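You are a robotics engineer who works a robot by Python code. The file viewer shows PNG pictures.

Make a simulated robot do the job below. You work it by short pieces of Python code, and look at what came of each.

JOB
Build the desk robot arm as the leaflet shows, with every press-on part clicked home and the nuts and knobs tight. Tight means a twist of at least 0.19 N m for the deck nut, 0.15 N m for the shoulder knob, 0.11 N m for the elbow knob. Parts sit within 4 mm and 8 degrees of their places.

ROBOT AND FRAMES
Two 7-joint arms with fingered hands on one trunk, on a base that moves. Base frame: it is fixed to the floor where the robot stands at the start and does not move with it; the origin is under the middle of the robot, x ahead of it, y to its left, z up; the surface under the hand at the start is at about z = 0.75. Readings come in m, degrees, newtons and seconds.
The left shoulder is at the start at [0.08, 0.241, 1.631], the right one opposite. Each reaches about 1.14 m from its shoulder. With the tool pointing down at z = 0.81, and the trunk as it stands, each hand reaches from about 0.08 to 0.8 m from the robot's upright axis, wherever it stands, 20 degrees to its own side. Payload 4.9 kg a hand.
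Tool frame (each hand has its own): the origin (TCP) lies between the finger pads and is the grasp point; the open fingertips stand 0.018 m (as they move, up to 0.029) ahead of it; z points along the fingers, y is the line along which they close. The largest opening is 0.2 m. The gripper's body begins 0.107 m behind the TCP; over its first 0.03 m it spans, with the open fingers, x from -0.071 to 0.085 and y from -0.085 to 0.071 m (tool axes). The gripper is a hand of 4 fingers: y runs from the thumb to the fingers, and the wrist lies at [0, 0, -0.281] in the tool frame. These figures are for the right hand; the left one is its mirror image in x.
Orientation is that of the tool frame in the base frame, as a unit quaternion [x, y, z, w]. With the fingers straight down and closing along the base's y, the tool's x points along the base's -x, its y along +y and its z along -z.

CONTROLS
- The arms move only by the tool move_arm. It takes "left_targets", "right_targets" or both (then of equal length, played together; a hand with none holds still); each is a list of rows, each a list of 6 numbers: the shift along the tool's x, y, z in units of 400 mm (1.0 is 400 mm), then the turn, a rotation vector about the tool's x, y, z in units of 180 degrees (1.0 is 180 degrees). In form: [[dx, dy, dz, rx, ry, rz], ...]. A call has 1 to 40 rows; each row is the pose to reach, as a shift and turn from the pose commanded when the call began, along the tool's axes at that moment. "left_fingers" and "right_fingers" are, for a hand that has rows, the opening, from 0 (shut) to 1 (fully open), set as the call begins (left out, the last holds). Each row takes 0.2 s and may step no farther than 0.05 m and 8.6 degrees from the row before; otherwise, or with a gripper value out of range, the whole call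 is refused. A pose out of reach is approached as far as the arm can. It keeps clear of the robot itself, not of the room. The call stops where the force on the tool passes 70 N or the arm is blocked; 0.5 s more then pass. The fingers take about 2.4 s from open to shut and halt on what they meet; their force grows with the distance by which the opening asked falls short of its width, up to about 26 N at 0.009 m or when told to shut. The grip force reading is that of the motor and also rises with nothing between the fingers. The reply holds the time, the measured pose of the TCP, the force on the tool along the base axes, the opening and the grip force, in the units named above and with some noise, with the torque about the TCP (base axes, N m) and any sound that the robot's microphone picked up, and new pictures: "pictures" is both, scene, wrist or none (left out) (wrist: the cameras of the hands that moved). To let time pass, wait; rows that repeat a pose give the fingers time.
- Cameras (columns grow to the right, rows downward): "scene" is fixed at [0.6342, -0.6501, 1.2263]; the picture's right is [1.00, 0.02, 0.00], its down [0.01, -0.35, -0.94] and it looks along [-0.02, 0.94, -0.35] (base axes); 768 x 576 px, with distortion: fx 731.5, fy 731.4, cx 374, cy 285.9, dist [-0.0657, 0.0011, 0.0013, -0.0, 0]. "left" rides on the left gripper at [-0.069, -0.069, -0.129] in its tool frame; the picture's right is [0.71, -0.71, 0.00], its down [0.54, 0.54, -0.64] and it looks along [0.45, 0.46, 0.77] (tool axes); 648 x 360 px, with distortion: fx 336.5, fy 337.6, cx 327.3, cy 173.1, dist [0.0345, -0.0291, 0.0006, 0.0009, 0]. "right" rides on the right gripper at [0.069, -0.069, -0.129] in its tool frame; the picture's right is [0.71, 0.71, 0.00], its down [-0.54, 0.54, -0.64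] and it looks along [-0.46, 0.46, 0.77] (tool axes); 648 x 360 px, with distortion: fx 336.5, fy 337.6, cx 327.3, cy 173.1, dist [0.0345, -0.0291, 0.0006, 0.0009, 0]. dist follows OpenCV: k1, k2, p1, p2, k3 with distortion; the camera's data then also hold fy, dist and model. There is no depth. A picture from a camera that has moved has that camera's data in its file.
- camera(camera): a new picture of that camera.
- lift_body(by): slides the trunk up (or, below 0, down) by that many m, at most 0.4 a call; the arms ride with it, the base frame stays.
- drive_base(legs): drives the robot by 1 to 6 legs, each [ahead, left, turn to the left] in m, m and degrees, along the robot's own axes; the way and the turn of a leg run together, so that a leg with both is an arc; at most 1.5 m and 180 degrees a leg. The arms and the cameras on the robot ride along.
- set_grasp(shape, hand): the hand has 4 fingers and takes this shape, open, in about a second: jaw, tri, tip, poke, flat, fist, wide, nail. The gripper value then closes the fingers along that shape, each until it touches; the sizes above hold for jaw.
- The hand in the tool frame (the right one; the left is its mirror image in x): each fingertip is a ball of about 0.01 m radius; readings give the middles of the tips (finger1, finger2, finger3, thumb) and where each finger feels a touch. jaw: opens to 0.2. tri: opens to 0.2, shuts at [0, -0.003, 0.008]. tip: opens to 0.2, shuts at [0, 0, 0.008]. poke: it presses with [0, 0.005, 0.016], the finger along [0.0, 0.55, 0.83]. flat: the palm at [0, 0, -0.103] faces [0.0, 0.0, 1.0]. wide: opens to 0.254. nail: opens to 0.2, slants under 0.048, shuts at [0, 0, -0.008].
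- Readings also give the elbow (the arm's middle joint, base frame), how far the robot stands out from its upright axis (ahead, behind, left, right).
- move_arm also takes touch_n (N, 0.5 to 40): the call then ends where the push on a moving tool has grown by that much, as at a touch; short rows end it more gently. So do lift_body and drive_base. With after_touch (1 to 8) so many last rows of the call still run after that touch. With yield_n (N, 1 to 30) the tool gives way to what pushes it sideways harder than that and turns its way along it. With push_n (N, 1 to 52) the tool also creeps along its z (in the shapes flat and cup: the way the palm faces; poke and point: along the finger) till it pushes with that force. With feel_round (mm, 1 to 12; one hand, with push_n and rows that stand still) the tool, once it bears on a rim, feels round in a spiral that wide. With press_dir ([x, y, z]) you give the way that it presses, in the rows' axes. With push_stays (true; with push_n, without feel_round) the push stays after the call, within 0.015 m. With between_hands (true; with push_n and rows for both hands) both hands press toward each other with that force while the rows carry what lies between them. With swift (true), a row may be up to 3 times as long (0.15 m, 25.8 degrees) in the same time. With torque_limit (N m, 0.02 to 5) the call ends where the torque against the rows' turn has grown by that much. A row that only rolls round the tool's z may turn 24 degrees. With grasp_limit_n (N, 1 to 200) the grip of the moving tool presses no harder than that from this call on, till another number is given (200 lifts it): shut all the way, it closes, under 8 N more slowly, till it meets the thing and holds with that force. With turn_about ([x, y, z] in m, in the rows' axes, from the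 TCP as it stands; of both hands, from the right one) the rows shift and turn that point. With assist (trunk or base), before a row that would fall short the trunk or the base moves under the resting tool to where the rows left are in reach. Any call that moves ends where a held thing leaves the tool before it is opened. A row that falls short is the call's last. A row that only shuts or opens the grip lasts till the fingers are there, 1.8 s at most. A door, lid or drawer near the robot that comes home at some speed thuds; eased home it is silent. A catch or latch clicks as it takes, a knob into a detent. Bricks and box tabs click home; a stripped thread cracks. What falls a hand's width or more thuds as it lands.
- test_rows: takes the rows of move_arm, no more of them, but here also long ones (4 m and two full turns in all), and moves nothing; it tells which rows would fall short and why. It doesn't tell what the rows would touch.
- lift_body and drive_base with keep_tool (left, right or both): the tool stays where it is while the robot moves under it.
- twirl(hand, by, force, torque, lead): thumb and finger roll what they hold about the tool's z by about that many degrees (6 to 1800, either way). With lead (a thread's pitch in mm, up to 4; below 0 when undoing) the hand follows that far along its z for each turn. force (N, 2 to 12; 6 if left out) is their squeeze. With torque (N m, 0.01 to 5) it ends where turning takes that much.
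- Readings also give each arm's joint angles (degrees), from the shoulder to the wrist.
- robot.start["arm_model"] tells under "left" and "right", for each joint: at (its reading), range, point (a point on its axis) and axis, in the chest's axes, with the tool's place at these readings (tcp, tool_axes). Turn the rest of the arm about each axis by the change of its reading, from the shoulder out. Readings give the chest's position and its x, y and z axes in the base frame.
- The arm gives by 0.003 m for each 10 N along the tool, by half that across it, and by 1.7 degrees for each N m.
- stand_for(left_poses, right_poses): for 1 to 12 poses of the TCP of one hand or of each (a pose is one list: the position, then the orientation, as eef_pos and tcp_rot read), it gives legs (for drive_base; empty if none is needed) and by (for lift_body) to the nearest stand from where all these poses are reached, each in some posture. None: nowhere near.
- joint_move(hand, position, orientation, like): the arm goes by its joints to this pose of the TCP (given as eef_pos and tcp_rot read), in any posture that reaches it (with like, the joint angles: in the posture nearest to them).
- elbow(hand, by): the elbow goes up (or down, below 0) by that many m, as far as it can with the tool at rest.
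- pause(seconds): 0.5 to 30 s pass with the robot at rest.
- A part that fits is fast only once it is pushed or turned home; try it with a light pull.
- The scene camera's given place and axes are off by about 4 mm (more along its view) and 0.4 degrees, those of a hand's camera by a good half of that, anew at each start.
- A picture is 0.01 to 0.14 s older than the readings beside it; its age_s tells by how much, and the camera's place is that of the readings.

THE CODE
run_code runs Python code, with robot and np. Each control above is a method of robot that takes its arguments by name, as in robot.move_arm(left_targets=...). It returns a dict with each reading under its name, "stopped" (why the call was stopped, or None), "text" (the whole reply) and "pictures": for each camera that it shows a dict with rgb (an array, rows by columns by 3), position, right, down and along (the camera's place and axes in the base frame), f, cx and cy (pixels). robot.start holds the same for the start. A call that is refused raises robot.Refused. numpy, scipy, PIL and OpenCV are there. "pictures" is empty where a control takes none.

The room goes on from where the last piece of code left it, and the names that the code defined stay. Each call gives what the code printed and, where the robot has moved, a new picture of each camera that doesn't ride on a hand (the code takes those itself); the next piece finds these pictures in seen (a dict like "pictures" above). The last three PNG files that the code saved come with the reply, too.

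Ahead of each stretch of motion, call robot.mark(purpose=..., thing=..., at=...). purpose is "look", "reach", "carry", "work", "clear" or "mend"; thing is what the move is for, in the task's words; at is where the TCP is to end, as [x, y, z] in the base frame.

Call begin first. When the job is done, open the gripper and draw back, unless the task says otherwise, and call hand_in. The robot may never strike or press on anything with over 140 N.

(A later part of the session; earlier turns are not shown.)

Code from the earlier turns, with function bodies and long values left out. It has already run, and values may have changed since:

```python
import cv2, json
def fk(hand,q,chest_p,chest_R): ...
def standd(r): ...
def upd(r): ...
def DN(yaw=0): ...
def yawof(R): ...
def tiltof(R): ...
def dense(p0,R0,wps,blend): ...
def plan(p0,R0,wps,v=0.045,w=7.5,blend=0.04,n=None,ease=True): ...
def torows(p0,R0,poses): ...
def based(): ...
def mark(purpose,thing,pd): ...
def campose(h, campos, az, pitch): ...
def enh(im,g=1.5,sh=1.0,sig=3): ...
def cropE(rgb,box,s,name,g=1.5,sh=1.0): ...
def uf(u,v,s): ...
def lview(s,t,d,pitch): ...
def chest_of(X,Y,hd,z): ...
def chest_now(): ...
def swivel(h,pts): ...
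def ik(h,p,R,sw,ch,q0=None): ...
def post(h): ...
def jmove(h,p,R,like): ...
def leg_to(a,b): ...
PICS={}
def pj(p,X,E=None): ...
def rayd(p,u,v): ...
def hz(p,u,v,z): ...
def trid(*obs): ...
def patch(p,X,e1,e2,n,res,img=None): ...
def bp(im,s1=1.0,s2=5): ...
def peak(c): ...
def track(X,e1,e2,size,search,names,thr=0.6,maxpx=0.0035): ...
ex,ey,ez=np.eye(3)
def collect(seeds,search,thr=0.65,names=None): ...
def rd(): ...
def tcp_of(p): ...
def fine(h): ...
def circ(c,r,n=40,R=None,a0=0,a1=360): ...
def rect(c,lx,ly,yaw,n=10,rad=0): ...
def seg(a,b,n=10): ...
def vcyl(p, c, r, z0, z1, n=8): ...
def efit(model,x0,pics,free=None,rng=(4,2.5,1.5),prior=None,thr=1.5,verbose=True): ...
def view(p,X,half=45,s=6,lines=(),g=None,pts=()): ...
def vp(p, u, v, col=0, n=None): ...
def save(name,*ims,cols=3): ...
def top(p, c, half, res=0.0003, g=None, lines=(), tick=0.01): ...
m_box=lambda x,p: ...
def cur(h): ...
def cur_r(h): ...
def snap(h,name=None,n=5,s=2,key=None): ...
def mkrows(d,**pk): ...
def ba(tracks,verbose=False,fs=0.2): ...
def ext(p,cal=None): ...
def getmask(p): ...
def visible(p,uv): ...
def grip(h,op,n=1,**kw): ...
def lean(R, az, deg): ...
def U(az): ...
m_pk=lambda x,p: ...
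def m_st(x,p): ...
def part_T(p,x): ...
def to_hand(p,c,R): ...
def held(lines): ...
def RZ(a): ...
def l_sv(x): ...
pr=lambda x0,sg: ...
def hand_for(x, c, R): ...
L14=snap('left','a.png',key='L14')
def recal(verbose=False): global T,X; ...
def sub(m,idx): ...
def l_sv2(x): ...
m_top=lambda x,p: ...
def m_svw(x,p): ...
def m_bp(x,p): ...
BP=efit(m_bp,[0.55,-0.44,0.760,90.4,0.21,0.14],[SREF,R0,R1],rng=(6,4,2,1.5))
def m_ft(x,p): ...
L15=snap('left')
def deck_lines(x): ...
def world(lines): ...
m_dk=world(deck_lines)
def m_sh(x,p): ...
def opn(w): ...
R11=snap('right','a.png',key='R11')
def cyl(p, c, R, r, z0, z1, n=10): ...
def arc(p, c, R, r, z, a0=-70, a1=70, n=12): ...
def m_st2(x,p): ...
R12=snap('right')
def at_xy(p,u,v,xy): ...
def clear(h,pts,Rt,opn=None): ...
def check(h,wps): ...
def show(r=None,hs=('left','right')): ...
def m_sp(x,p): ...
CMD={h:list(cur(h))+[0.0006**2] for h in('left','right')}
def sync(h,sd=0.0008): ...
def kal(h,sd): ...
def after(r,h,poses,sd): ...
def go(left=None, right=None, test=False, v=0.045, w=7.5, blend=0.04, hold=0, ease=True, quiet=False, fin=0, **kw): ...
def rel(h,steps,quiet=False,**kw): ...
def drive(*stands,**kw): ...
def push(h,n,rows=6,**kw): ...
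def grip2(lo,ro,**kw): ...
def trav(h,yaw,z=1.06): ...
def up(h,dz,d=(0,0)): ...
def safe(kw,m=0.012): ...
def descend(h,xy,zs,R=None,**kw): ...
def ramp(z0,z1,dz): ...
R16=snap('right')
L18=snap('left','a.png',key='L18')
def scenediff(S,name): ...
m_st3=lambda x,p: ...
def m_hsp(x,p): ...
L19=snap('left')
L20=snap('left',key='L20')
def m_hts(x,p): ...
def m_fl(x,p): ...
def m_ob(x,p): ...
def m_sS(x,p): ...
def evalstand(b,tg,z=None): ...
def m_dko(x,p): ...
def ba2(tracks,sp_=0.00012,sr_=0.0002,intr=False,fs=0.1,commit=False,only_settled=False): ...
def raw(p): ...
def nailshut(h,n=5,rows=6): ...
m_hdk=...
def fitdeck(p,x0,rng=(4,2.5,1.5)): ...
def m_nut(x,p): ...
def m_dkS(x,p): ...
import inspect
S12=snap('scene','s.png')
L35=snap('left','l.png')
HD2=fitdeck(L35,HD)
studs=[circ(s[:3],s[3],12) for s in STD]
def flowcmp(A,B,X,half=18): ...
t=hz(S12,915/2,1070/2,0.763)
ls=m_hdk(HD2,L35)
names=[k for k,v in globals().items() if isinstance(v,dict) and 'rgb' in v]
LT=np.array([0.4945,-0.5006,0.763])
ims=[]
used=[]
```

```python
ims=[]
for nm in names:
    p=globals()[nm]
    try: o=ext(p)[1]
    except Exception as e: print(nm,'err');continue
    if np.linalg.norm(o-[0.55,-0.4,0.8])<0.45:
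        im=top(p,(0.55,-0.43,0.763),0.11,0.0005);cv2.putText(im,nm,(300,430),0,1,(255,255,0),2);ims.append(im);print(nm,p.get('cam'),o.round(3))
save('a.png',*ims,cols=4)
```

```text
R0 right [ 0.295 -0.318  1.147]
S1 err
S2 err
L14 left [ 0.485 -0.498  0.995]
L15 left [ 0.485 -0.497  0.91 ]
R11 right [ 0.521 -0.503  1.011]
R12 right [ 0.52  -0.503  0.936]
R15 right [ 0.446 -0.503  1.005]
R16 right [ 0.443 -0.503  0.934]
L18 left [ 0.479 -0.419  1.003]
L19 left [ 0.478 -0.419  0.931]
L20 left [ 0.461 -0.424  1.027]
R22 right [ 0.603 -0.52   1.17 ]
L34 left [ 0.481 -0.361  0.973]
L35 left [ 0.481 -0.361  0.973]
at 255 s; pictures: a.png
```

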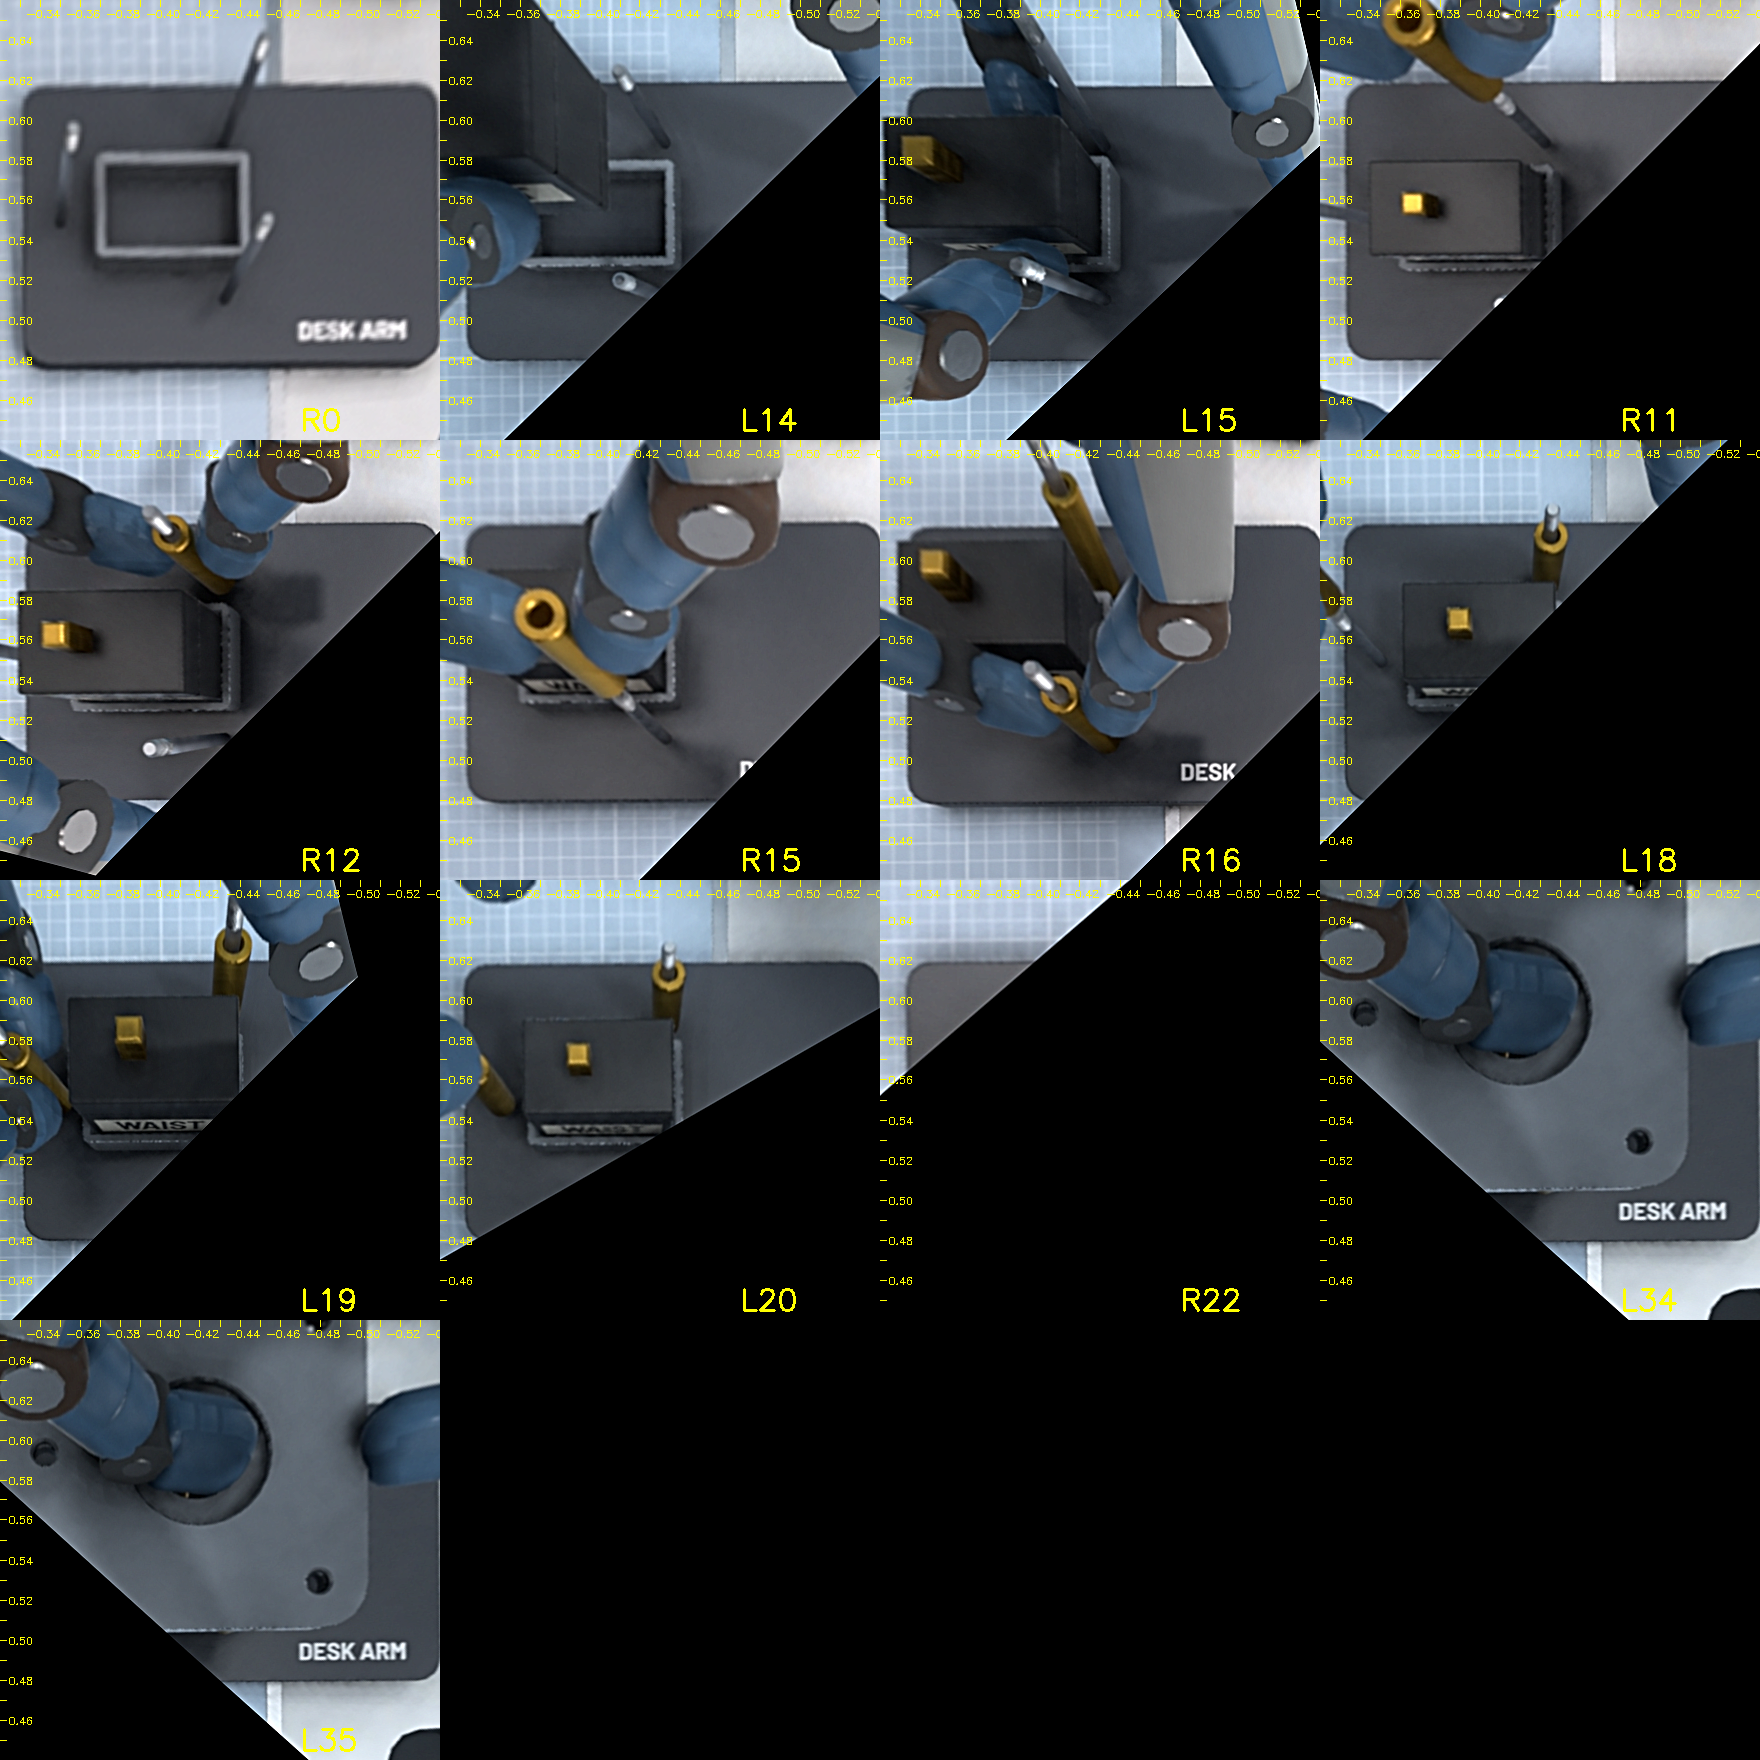

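```python
def reg(A,B,c,half,res=0.0003,hy=None):
    n=int(2*half/res);a=cv2.cvtColor(patch(A,np.array(c,float),-ey,-ex,n,res)[0],cv2.COLOR_RGB2GRAY).astype('f4');b=cv2.cvtColor(patch(B,np.array(c,float),-ey,-ex,n,res)[0],cv2.COLOR_RGB2GRAY).astype('f4')
    W=np.eye(2,3,dtype='f4');cc,W=cv2.findTransformECC(cv2.GaussianBlur(a,(0,0),2),cv2.GaussianBlur(b,(0,0),2),W,cv2.MOTION_TRANSLATION,(3,200,1e-7),None,5)
    return (-W[::-1,2]*res*1e3).round(2),round(cc,3)   # B minus A in (X,Y) mm
for nm in ['R16','SREF','S12','R0']: print(nm,reg(L35,globals()[nm],(0.4945,-0.479,0.763),0.0105))
save('a.png',view(R16,(0.511,-0.434,0.815),30,8,pts=[(0.5108,-0.4342,0.824)]),view(L20,(0.589,-0.4335,0.815),30,8,pts=[(0.589,-0.4335,0.824)]),view(L18,(0.589,-0.4335,0.815),30,8,pts=[(0.589,-0.4335,0.824)]),view(R12,(0.511,-0.434,0.815),30,8,pts=[(0.5108,-0.4342,0.824)]),view(L15,(0.511,-0.434,0.815),30,8,pts=[(0.5108,-0.4342,0.824)]),view(S12,(0.511,-0.434,0.815),30,8,pts=[(0.5108,-0.4342,0.824)]))
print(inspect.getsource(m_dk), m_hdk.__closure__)
ls=m_hdk(HD2,L35)
save('b.png',view(L35,(0.55,-0.41,0.848),170,3.5,lines=ls))
for l in ls: print(l.mean(0).round(4),len(l))
```

```text
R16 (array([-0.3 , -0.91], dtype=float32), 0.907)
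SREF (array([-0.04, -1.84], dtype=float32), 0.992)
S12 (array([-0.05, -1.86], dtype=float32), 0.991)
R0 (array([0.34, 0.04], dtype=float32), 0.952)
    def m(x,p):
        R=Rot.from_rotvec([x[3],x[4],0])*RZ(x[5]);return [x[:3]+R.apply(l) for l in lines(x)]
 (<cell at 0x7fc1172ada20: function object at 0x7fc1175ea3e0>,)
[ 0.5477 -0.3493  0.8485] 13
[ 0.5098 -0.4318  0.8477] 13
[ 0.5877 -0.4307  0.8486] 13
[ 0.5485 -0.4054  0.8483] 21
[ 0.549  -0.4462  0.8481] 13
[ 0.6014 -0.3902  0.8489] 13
at 255 s; pictures: a.png, b.png
```

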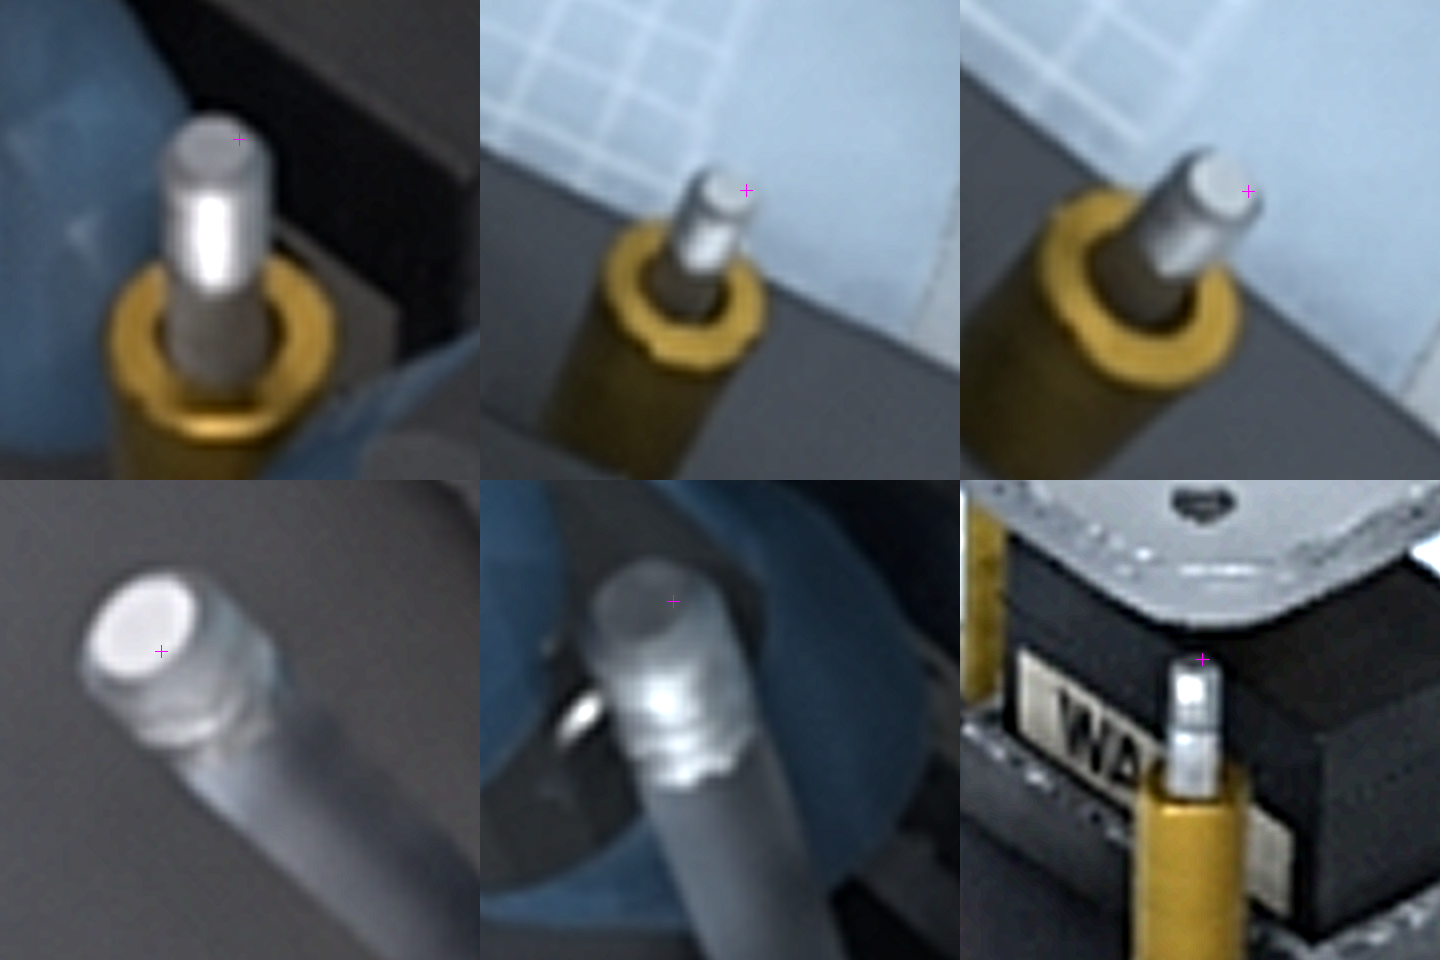

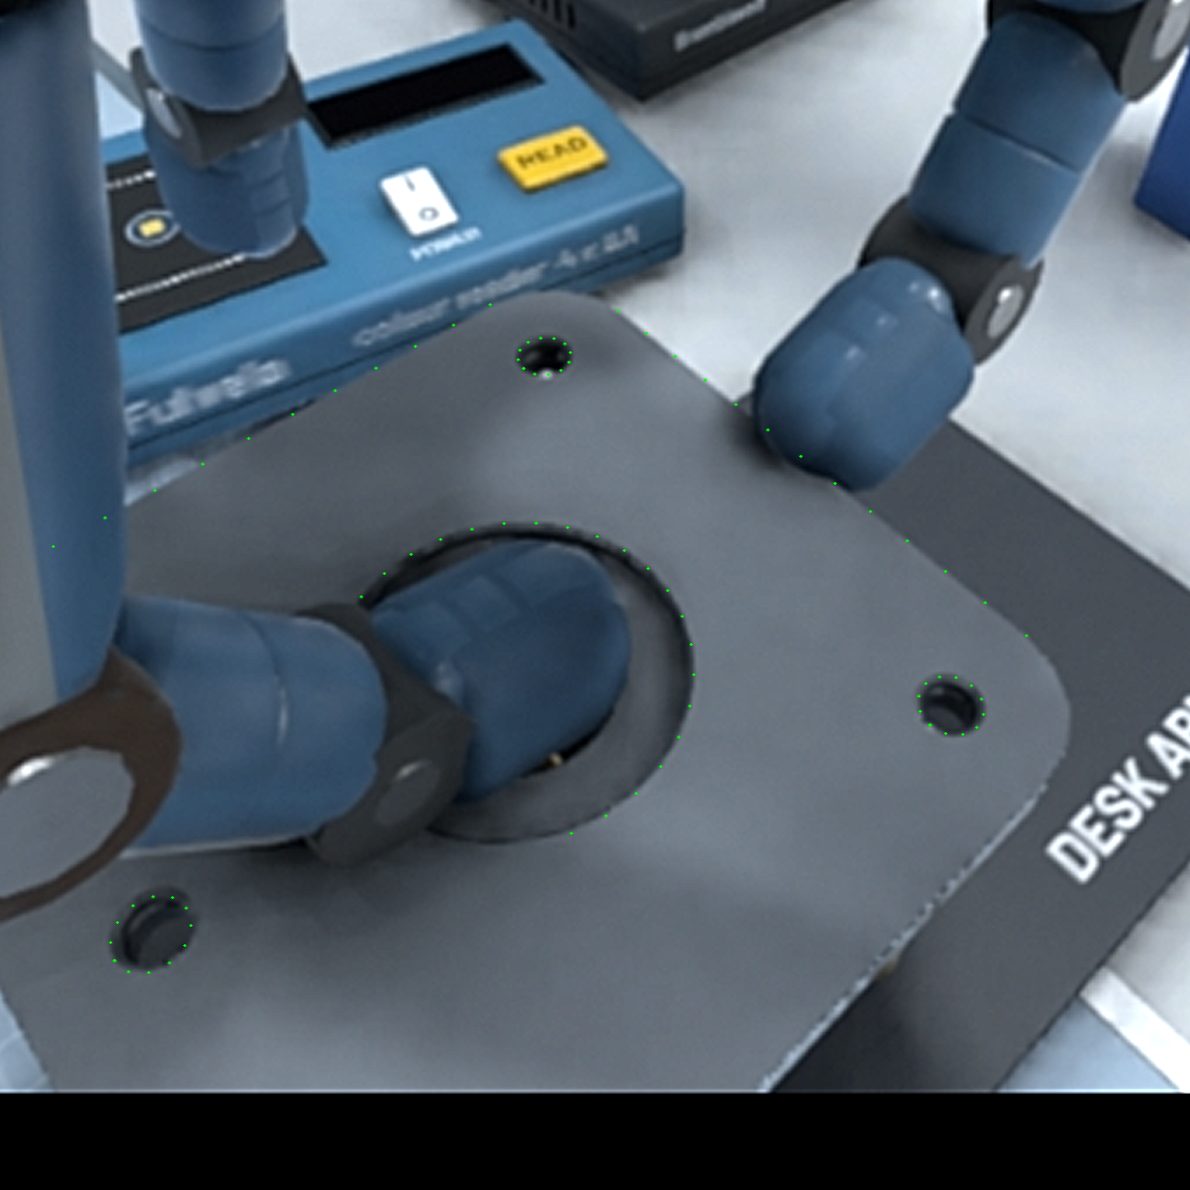

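```python
def vq(p,X,half,s,u,v):
    view(p,X,half,s);return (p,)+vp(p,u,v)
F=(0.511,-0.434,0.815);Rr=(0.589,-0.4335,0.815)
of=[vq(R16,F,30,8,215,149),vq(R12,F,30,8,141,626-480),vq(L15,F,30,8,648-480,602-480)]
print('front',trid(*of));
for o in of: print(hz(*o,0.824).round(4))
print('front+scene',trid(*of,vq(S12,F,30,8,1195-960,661-480)))
orr=[vq(L20,Rr,30,8,725-480,186),vq(L18,Rr,30,8,1221-960,182)]
for o in orr: print(hz(*o,0.824).round(4))
ims=[view(p,Rr,30,8,pts=[(0.5885,-0.432,0.824)]) for p in (R12,L14,L19,R11)]+[view(p,(0.549,-0.35,0.815),30,8,pts=[(0.549,-0.350,0.824)]) for p in (L19,L18)]
save('a.png',*ims)
```

```text
front (array([ 0.5106, -0.4321,  0.8222]), array([0.0005, 0.0005, 0.    ]))
[ 0.5094 -0.4338  0.824 ]
[ 0.5107 -0.4326  0.824 ]
[ 0.5101 -0.4334  0.824 ]
front+scene (array([ 0.5106, -0.4326,  0.8229]), array([0.0005, 0.0006, 0.0001, 0.0004]))
[ 0.5885 -0.4319  0.824 ]
[ 0.5883 -0.4319  0.824 ]
at 255 s; pictures: a.png
```

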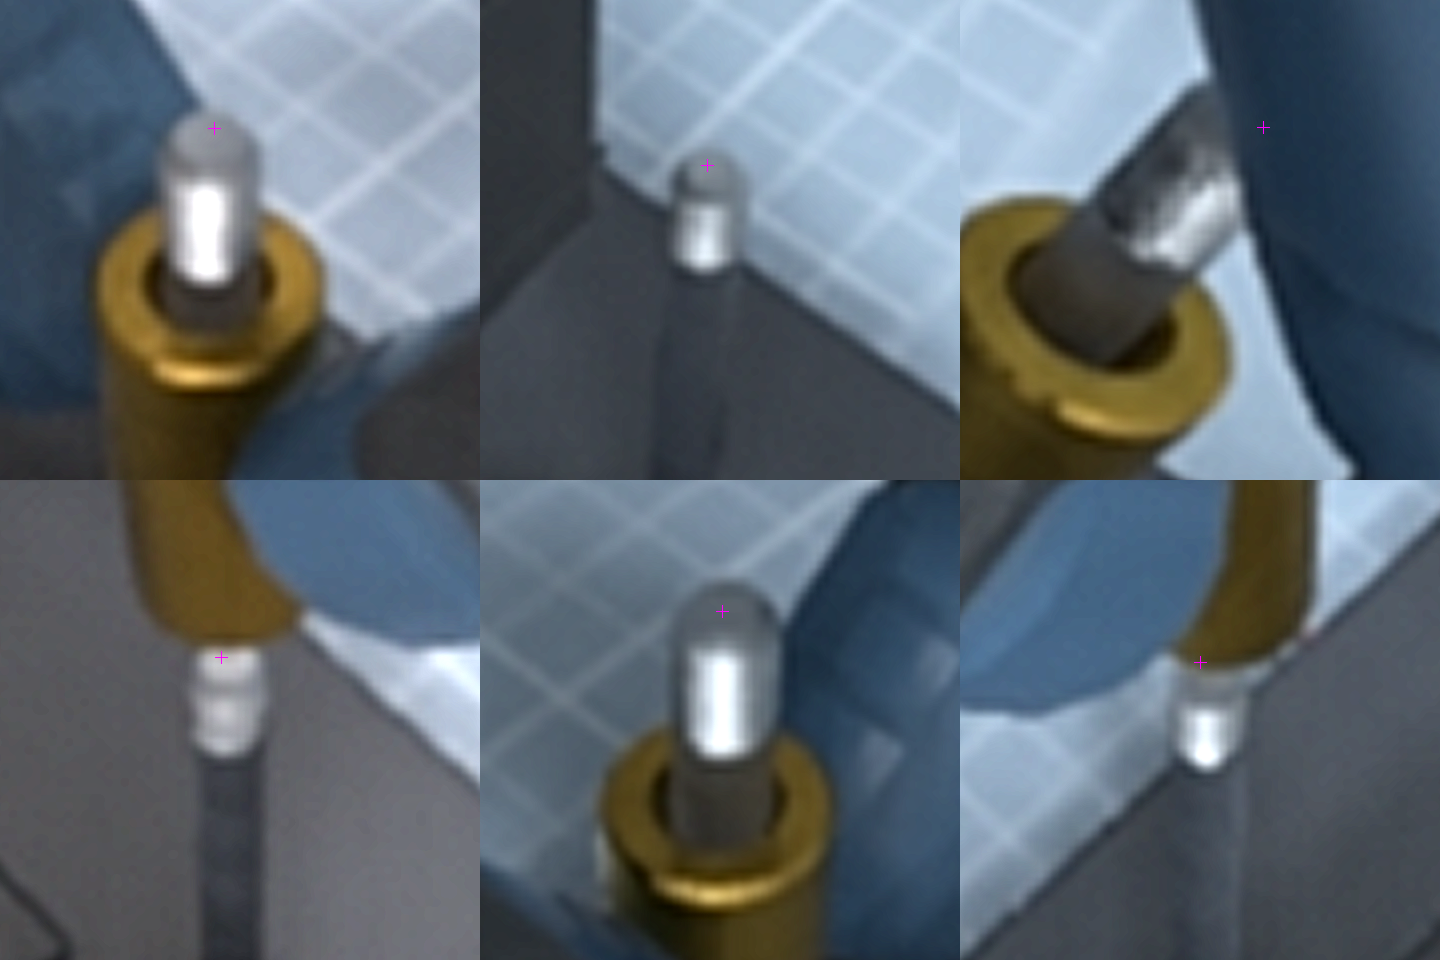

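```python
STF=np.array([0.5104,-0.4326]);STR=np.array([0.5886,-0.4320]);STS=np.array([0.549,-0.350]);AX=np.array([0.5494,-0.3961])
p0,R0_=CMD['left'][:2];print(p0,cur('left')[0])
xy=cur('left')[0][:2]+[0.0007,-0.0004]
mark('carry','deck',np.r_[xy,0.8205])
Rn=RZ(-0.25)*R0_
xy=xy+[-0.00014,0]   # turn about the deck centre
r=descend('left',xy,ramp(p0[2],0.830,0.005)+ramp(0.830,0.8195,0.002),R=Rn,touch_n=3)
L36=snap('left');S13=snap('scene');x=fitdeck(L36,HD2)
save('a.png',view(L36,(0.55,-0.41,0.825),170,3),view(S13,(0.55,-0.397,0.815),70,7))
```

```text
[ 0.5502 -0.4279  0.8444] [ 0.5499 -0.4274  0.845 ]
L t257.2 [ 0.5504 -0.4261  0.8213] yaw -177.6 tilt 1.4 F [-0.5 -0.3  0.7] M [0.02 0.01 0.02] op 0.0318 g 12.0 touch - (2.5,20.2,-2.3) - (-0.3,-19.8,0.8) sw 97 q7 24
deck [ 0.5488 -0.3939  0.8253] [ 0.  -0.3 89.9] in hand [ -0.3 -32.2  -4.1]
at 257 s; pictures: scene
```

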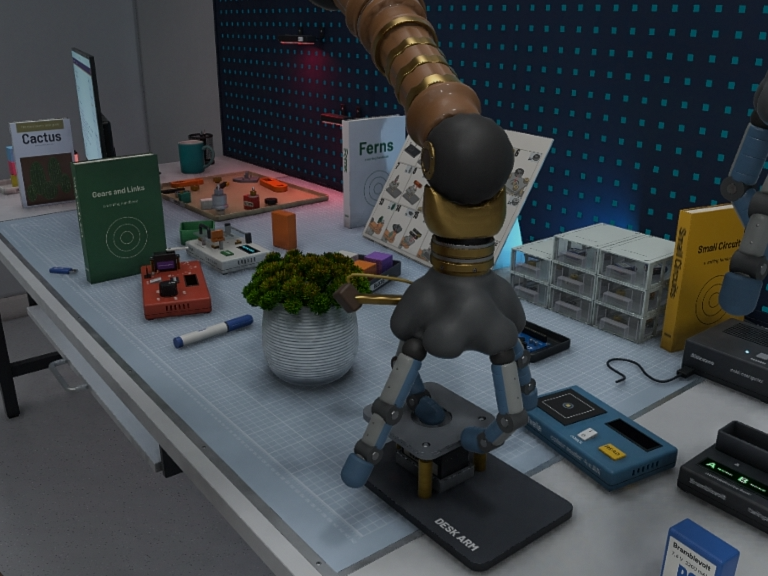

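```python
save('a.png',view(L36,(0.55,-0.41,0.825),170,3),view(S13,(0.55,-0.397,0.815),70,7))
print(reg(L35,L36,(0.4945,-0.51,0.763),0.0105))
```

```text
(array([0.51, 0.69], dtype=float32), 0.997)
at 257 s; pictures: none, as the robot has not moved
```

View a.png

```text
The path a.png is not an absolute path, it should start with `/`. Maybe you meant /a.png?
```

```python
import os;print(os.getcwd())
save('c1.png',view(L36,(0.55,-0.41,0.825),170,3),view(S13,(0.55,-0.397,0.815),70,7))
```

```text
/workdir/runs/start0
at 257 s; pictures: none, as the robot has not moved
```

View /workdir/runs/start0/c1.png

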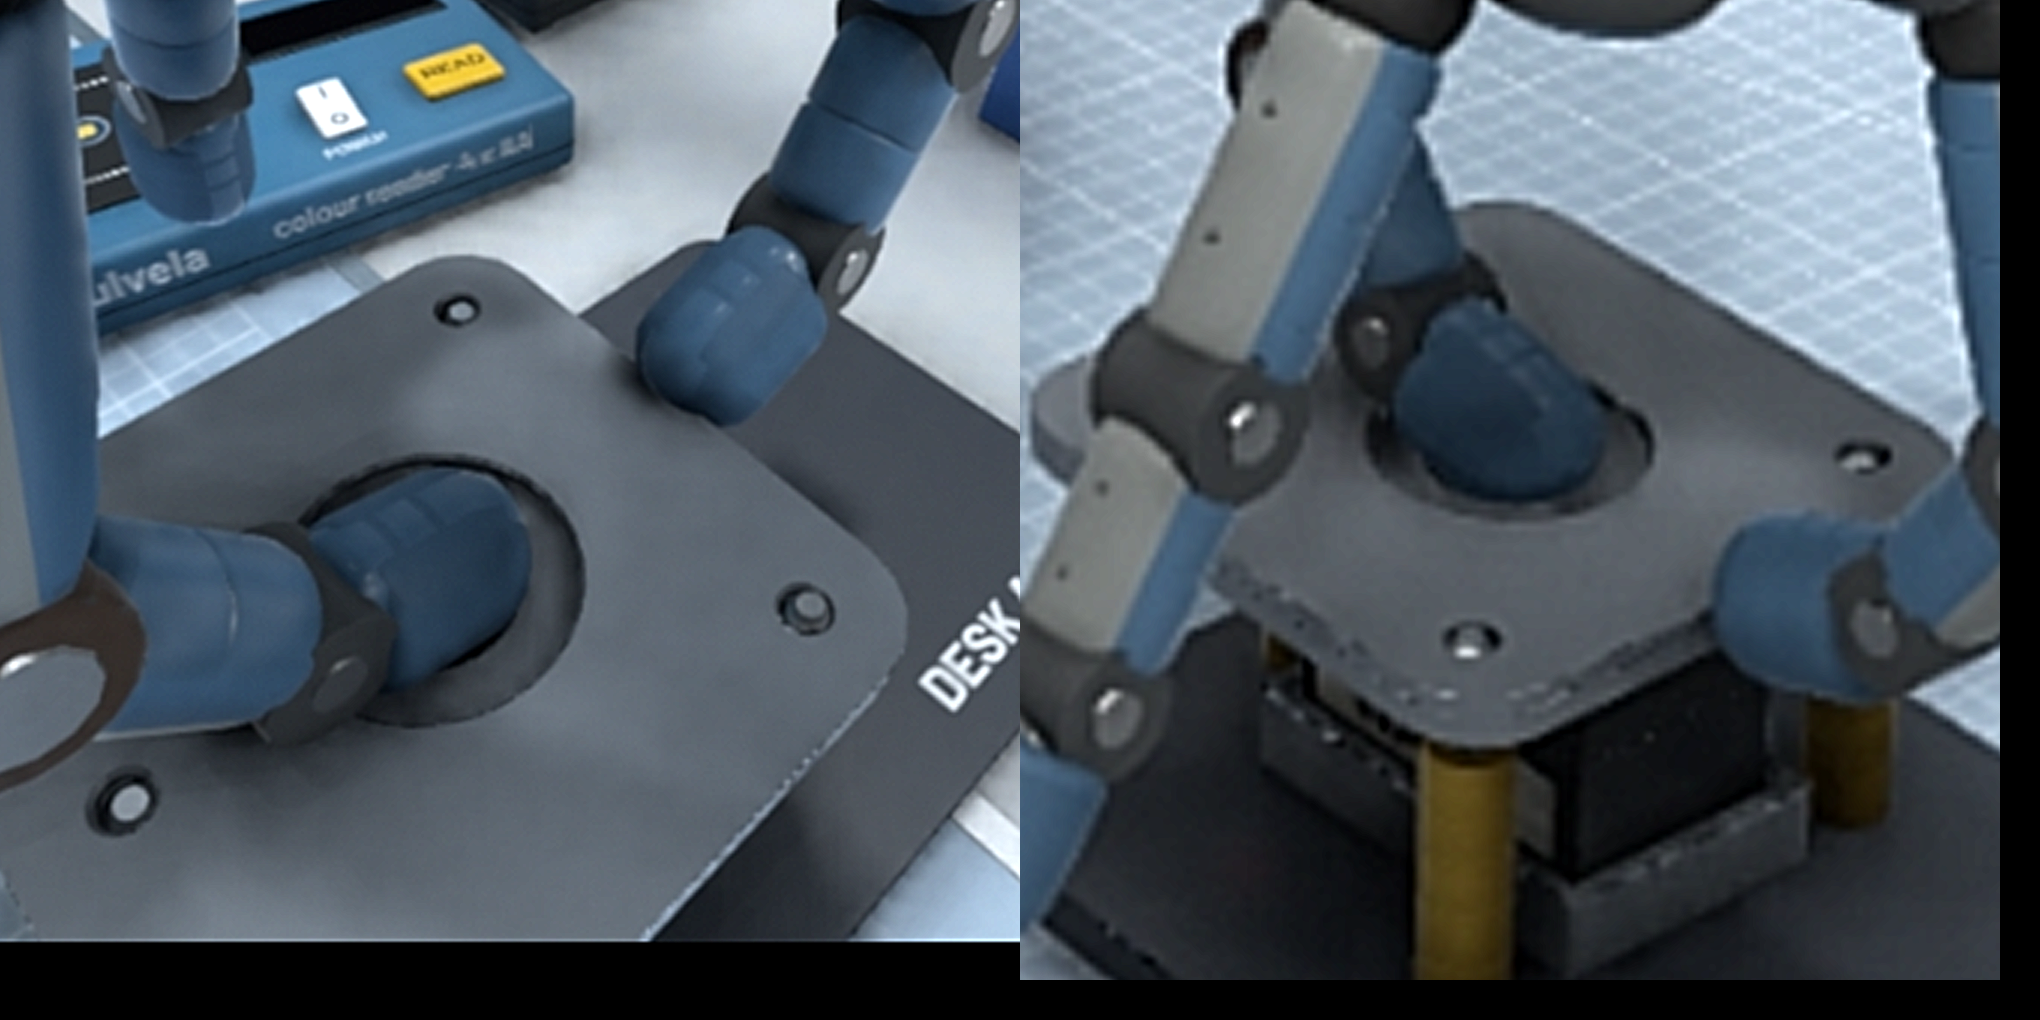

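```python
mark('clear','deck',CMD['left'][0])
r=grip('left',opn(0.041),n=2)
L37=snap('left');S14=snap('scene')
save('a.png',view(L37,(0.55,-0.41,0.815),170,2.8),view(S14,(0.55,-0.397,0.815),70,6.8))
```

```text
L t258.3 [ 0.5508 -0.4281  0.8197] yaw -177.7 tilt 1.3 F [ 0.1 -0.2  0.7] M [0.03 0.   0.  ] op 0.0405 g 0.2 touch - - - (-0.2,-30.6,1.3) sw 97 q7 24
at 258 s; pictures: scene, a.png
```

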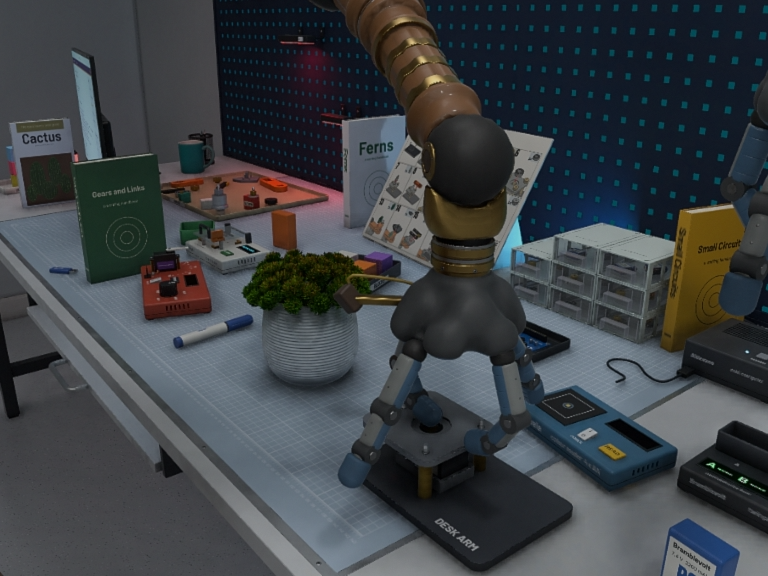

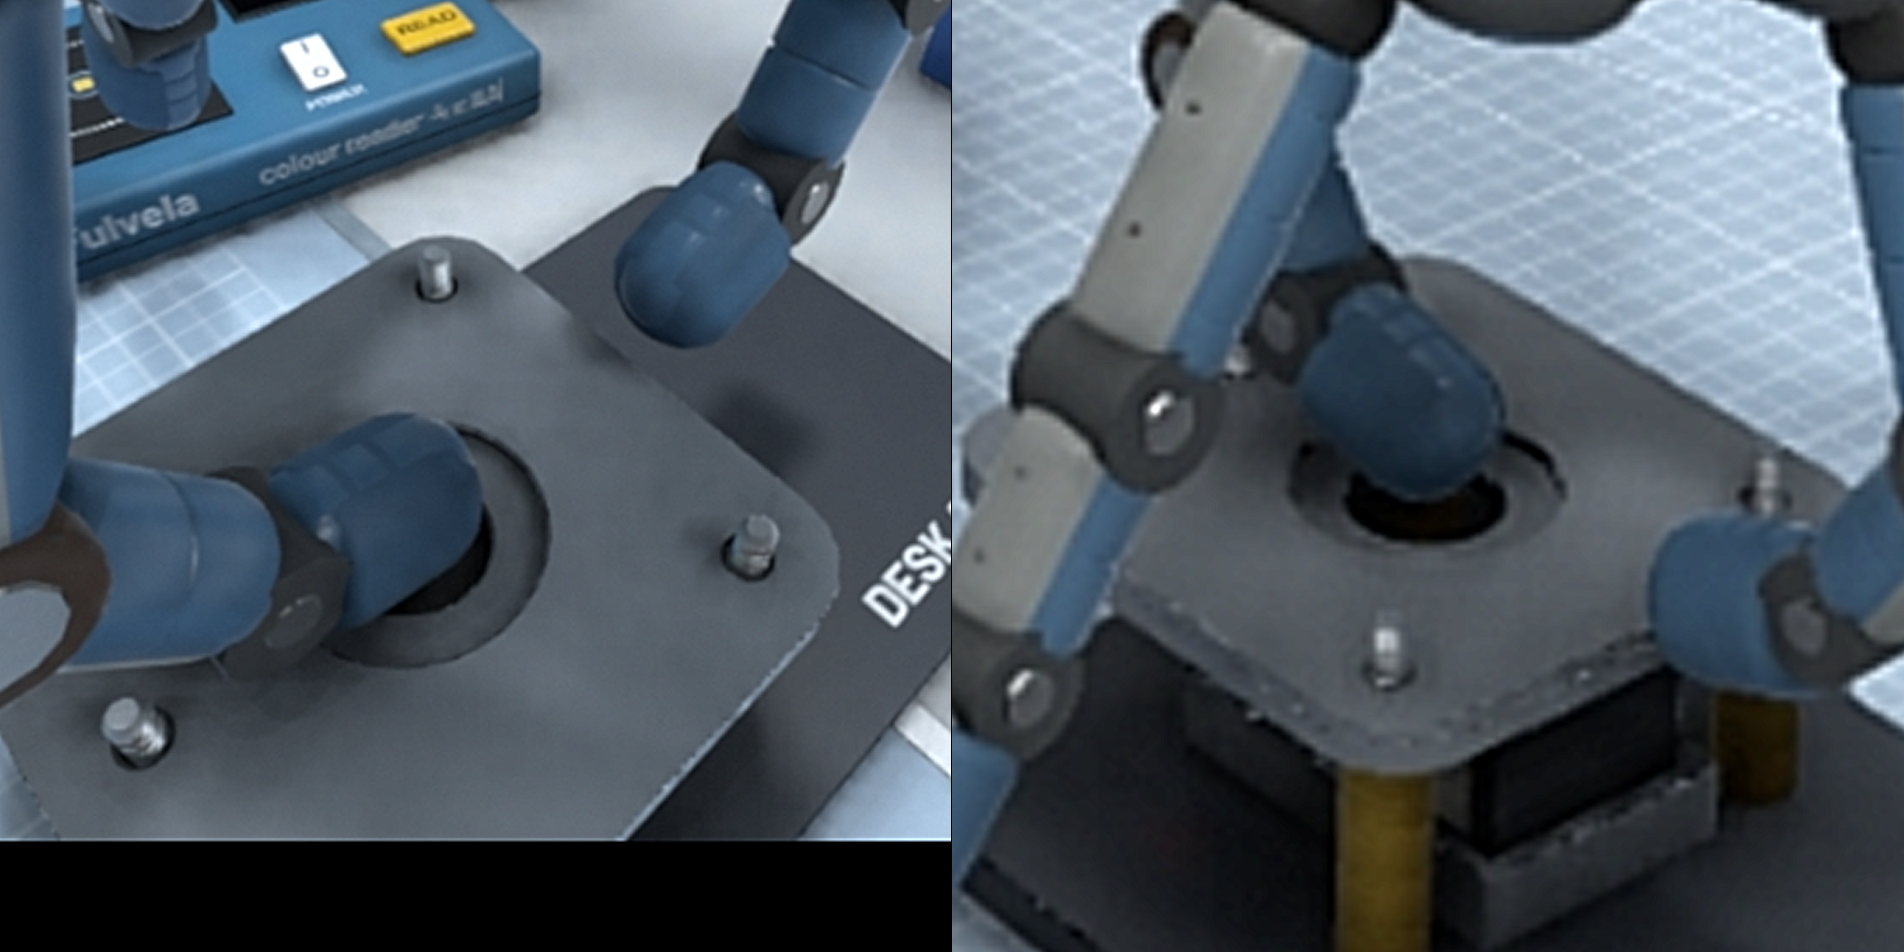

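```python
x0=to_hand(L37,np.array([0.5494,-0.3961,0.8135]),RZ(90.4))
def m_dk2(x,p): return [l for i,l in enumerate(m_hdk(x,p))]
x=fitdeck(L37,x0,rng=(6,4,2.5,1.5));x=fitdeck(L37,x)
view(L37,(0.55,-0.41,0.815),170,2.8)
for u,v in[(433,254),(760,528),(120,714)]: print(hz(L37,*vp(L37,u,v),0.823).round(4))
R23=snap('right')
pt,Rt=R23['tcp'];print(pt,Rt.as_euler('xyz',degrees=True),R23['tips'] if 'tips' in R23 else None)
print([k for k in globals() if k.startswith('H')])
save('a.png',view(L37,(0.55,-0.41,0.815),170,2.8,lines=m_hdk(x,L37)),view(R23,pt,70,6.8))
show(None,('right',))
```

```text
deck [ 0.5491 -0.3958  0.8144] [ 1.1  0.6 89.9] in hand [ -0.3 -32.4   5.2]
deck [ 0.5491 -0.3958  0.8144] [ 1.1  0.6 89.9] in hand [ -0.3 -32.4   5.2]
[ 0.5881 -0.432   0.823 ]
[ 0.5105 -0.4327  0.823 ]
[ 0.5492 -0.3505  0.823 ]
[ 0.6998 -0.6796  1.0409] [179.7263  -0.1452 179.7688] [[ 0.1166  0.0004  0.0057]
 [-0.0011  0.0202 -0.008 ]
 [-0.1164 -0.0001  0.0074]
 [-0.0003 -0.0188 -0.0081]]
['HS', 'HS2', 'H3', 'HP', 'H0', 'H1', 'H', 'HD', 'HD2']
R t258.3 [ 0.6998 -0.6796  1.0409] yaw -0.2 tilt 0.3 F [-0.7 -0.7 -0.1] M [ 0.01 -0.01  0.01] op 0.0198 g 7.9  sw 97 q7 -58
at 258 s; pictures: a.png
```

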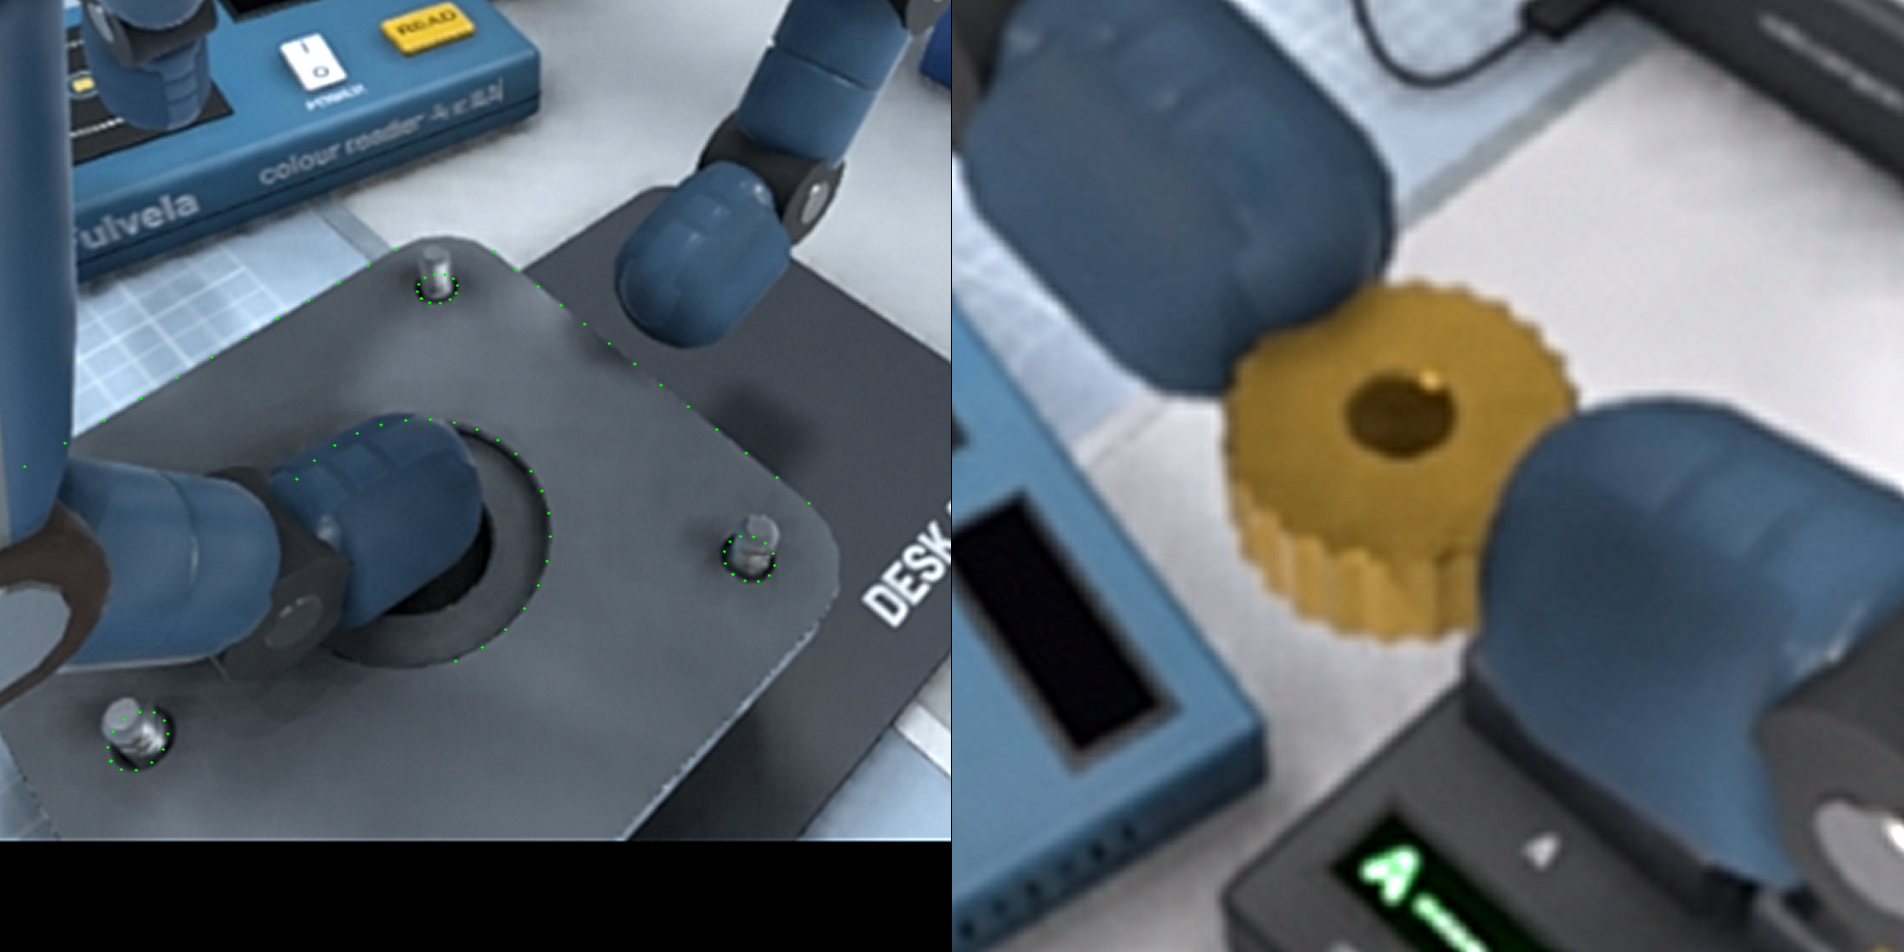

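```python
def m_hnut(x,p):
    c,R=part_T(p,x);r=0.0118
    return [arc(p,c,R,r,0,115,205,14),arc(p,c,R,r,0,255,280,4),arc(p,c,R,r,0,-60,10,10),c+R.apply(circ((0,0,0),0.0032,16)),arc(p,c,R,r,-0.0102,-60,10,12),cyl(p,c,R,r,-.002,-.008,3)[0]]
x0=np.array([0,0,-0.005,np.pi,0,0.])
def fitheld(m,p,x0,rng=(5,3,2,1.5),sig=(.003,.003,.004,.1,.1,.1),nm='part'):
    x=efit(m,x0,[p],rng=rng,prior=pr(x0,sig),verbose=False);c,R=part_T(p,x);z=R.apply([0,0,1])
    print(nm,c.round(4),'axis',np.degrees(z[:2]).round(1),'yaw %.1f'%R.as_euler('ZYX',degrees=True)[0],'in hand',(x[:3]*1e3).round(1));return x
HN=fitheld(m_hnut,R23,x0,nm='nut');HN=fitheld(m_hnut,R23,HN,nm='nut')
save('a.png',view(R23,pt,50,9,lines=m_hnut(HN,R23)),view(R23,pt,50,9,lines=m_hnut(x0,R23)))
```

```text
nut [ 0.6983 -0.678   1.0477] axis [-3.9 -0. ] yaw 179.4 in hand [ 1.5  1.7 -6.8]
nut [ 0.6985 -0.6775  1.0474] axis [-2.9  3.1] yaw 179.4 in hand [ 1.3  2.1 -6.6]
at 258 s; pictures: a.png
```

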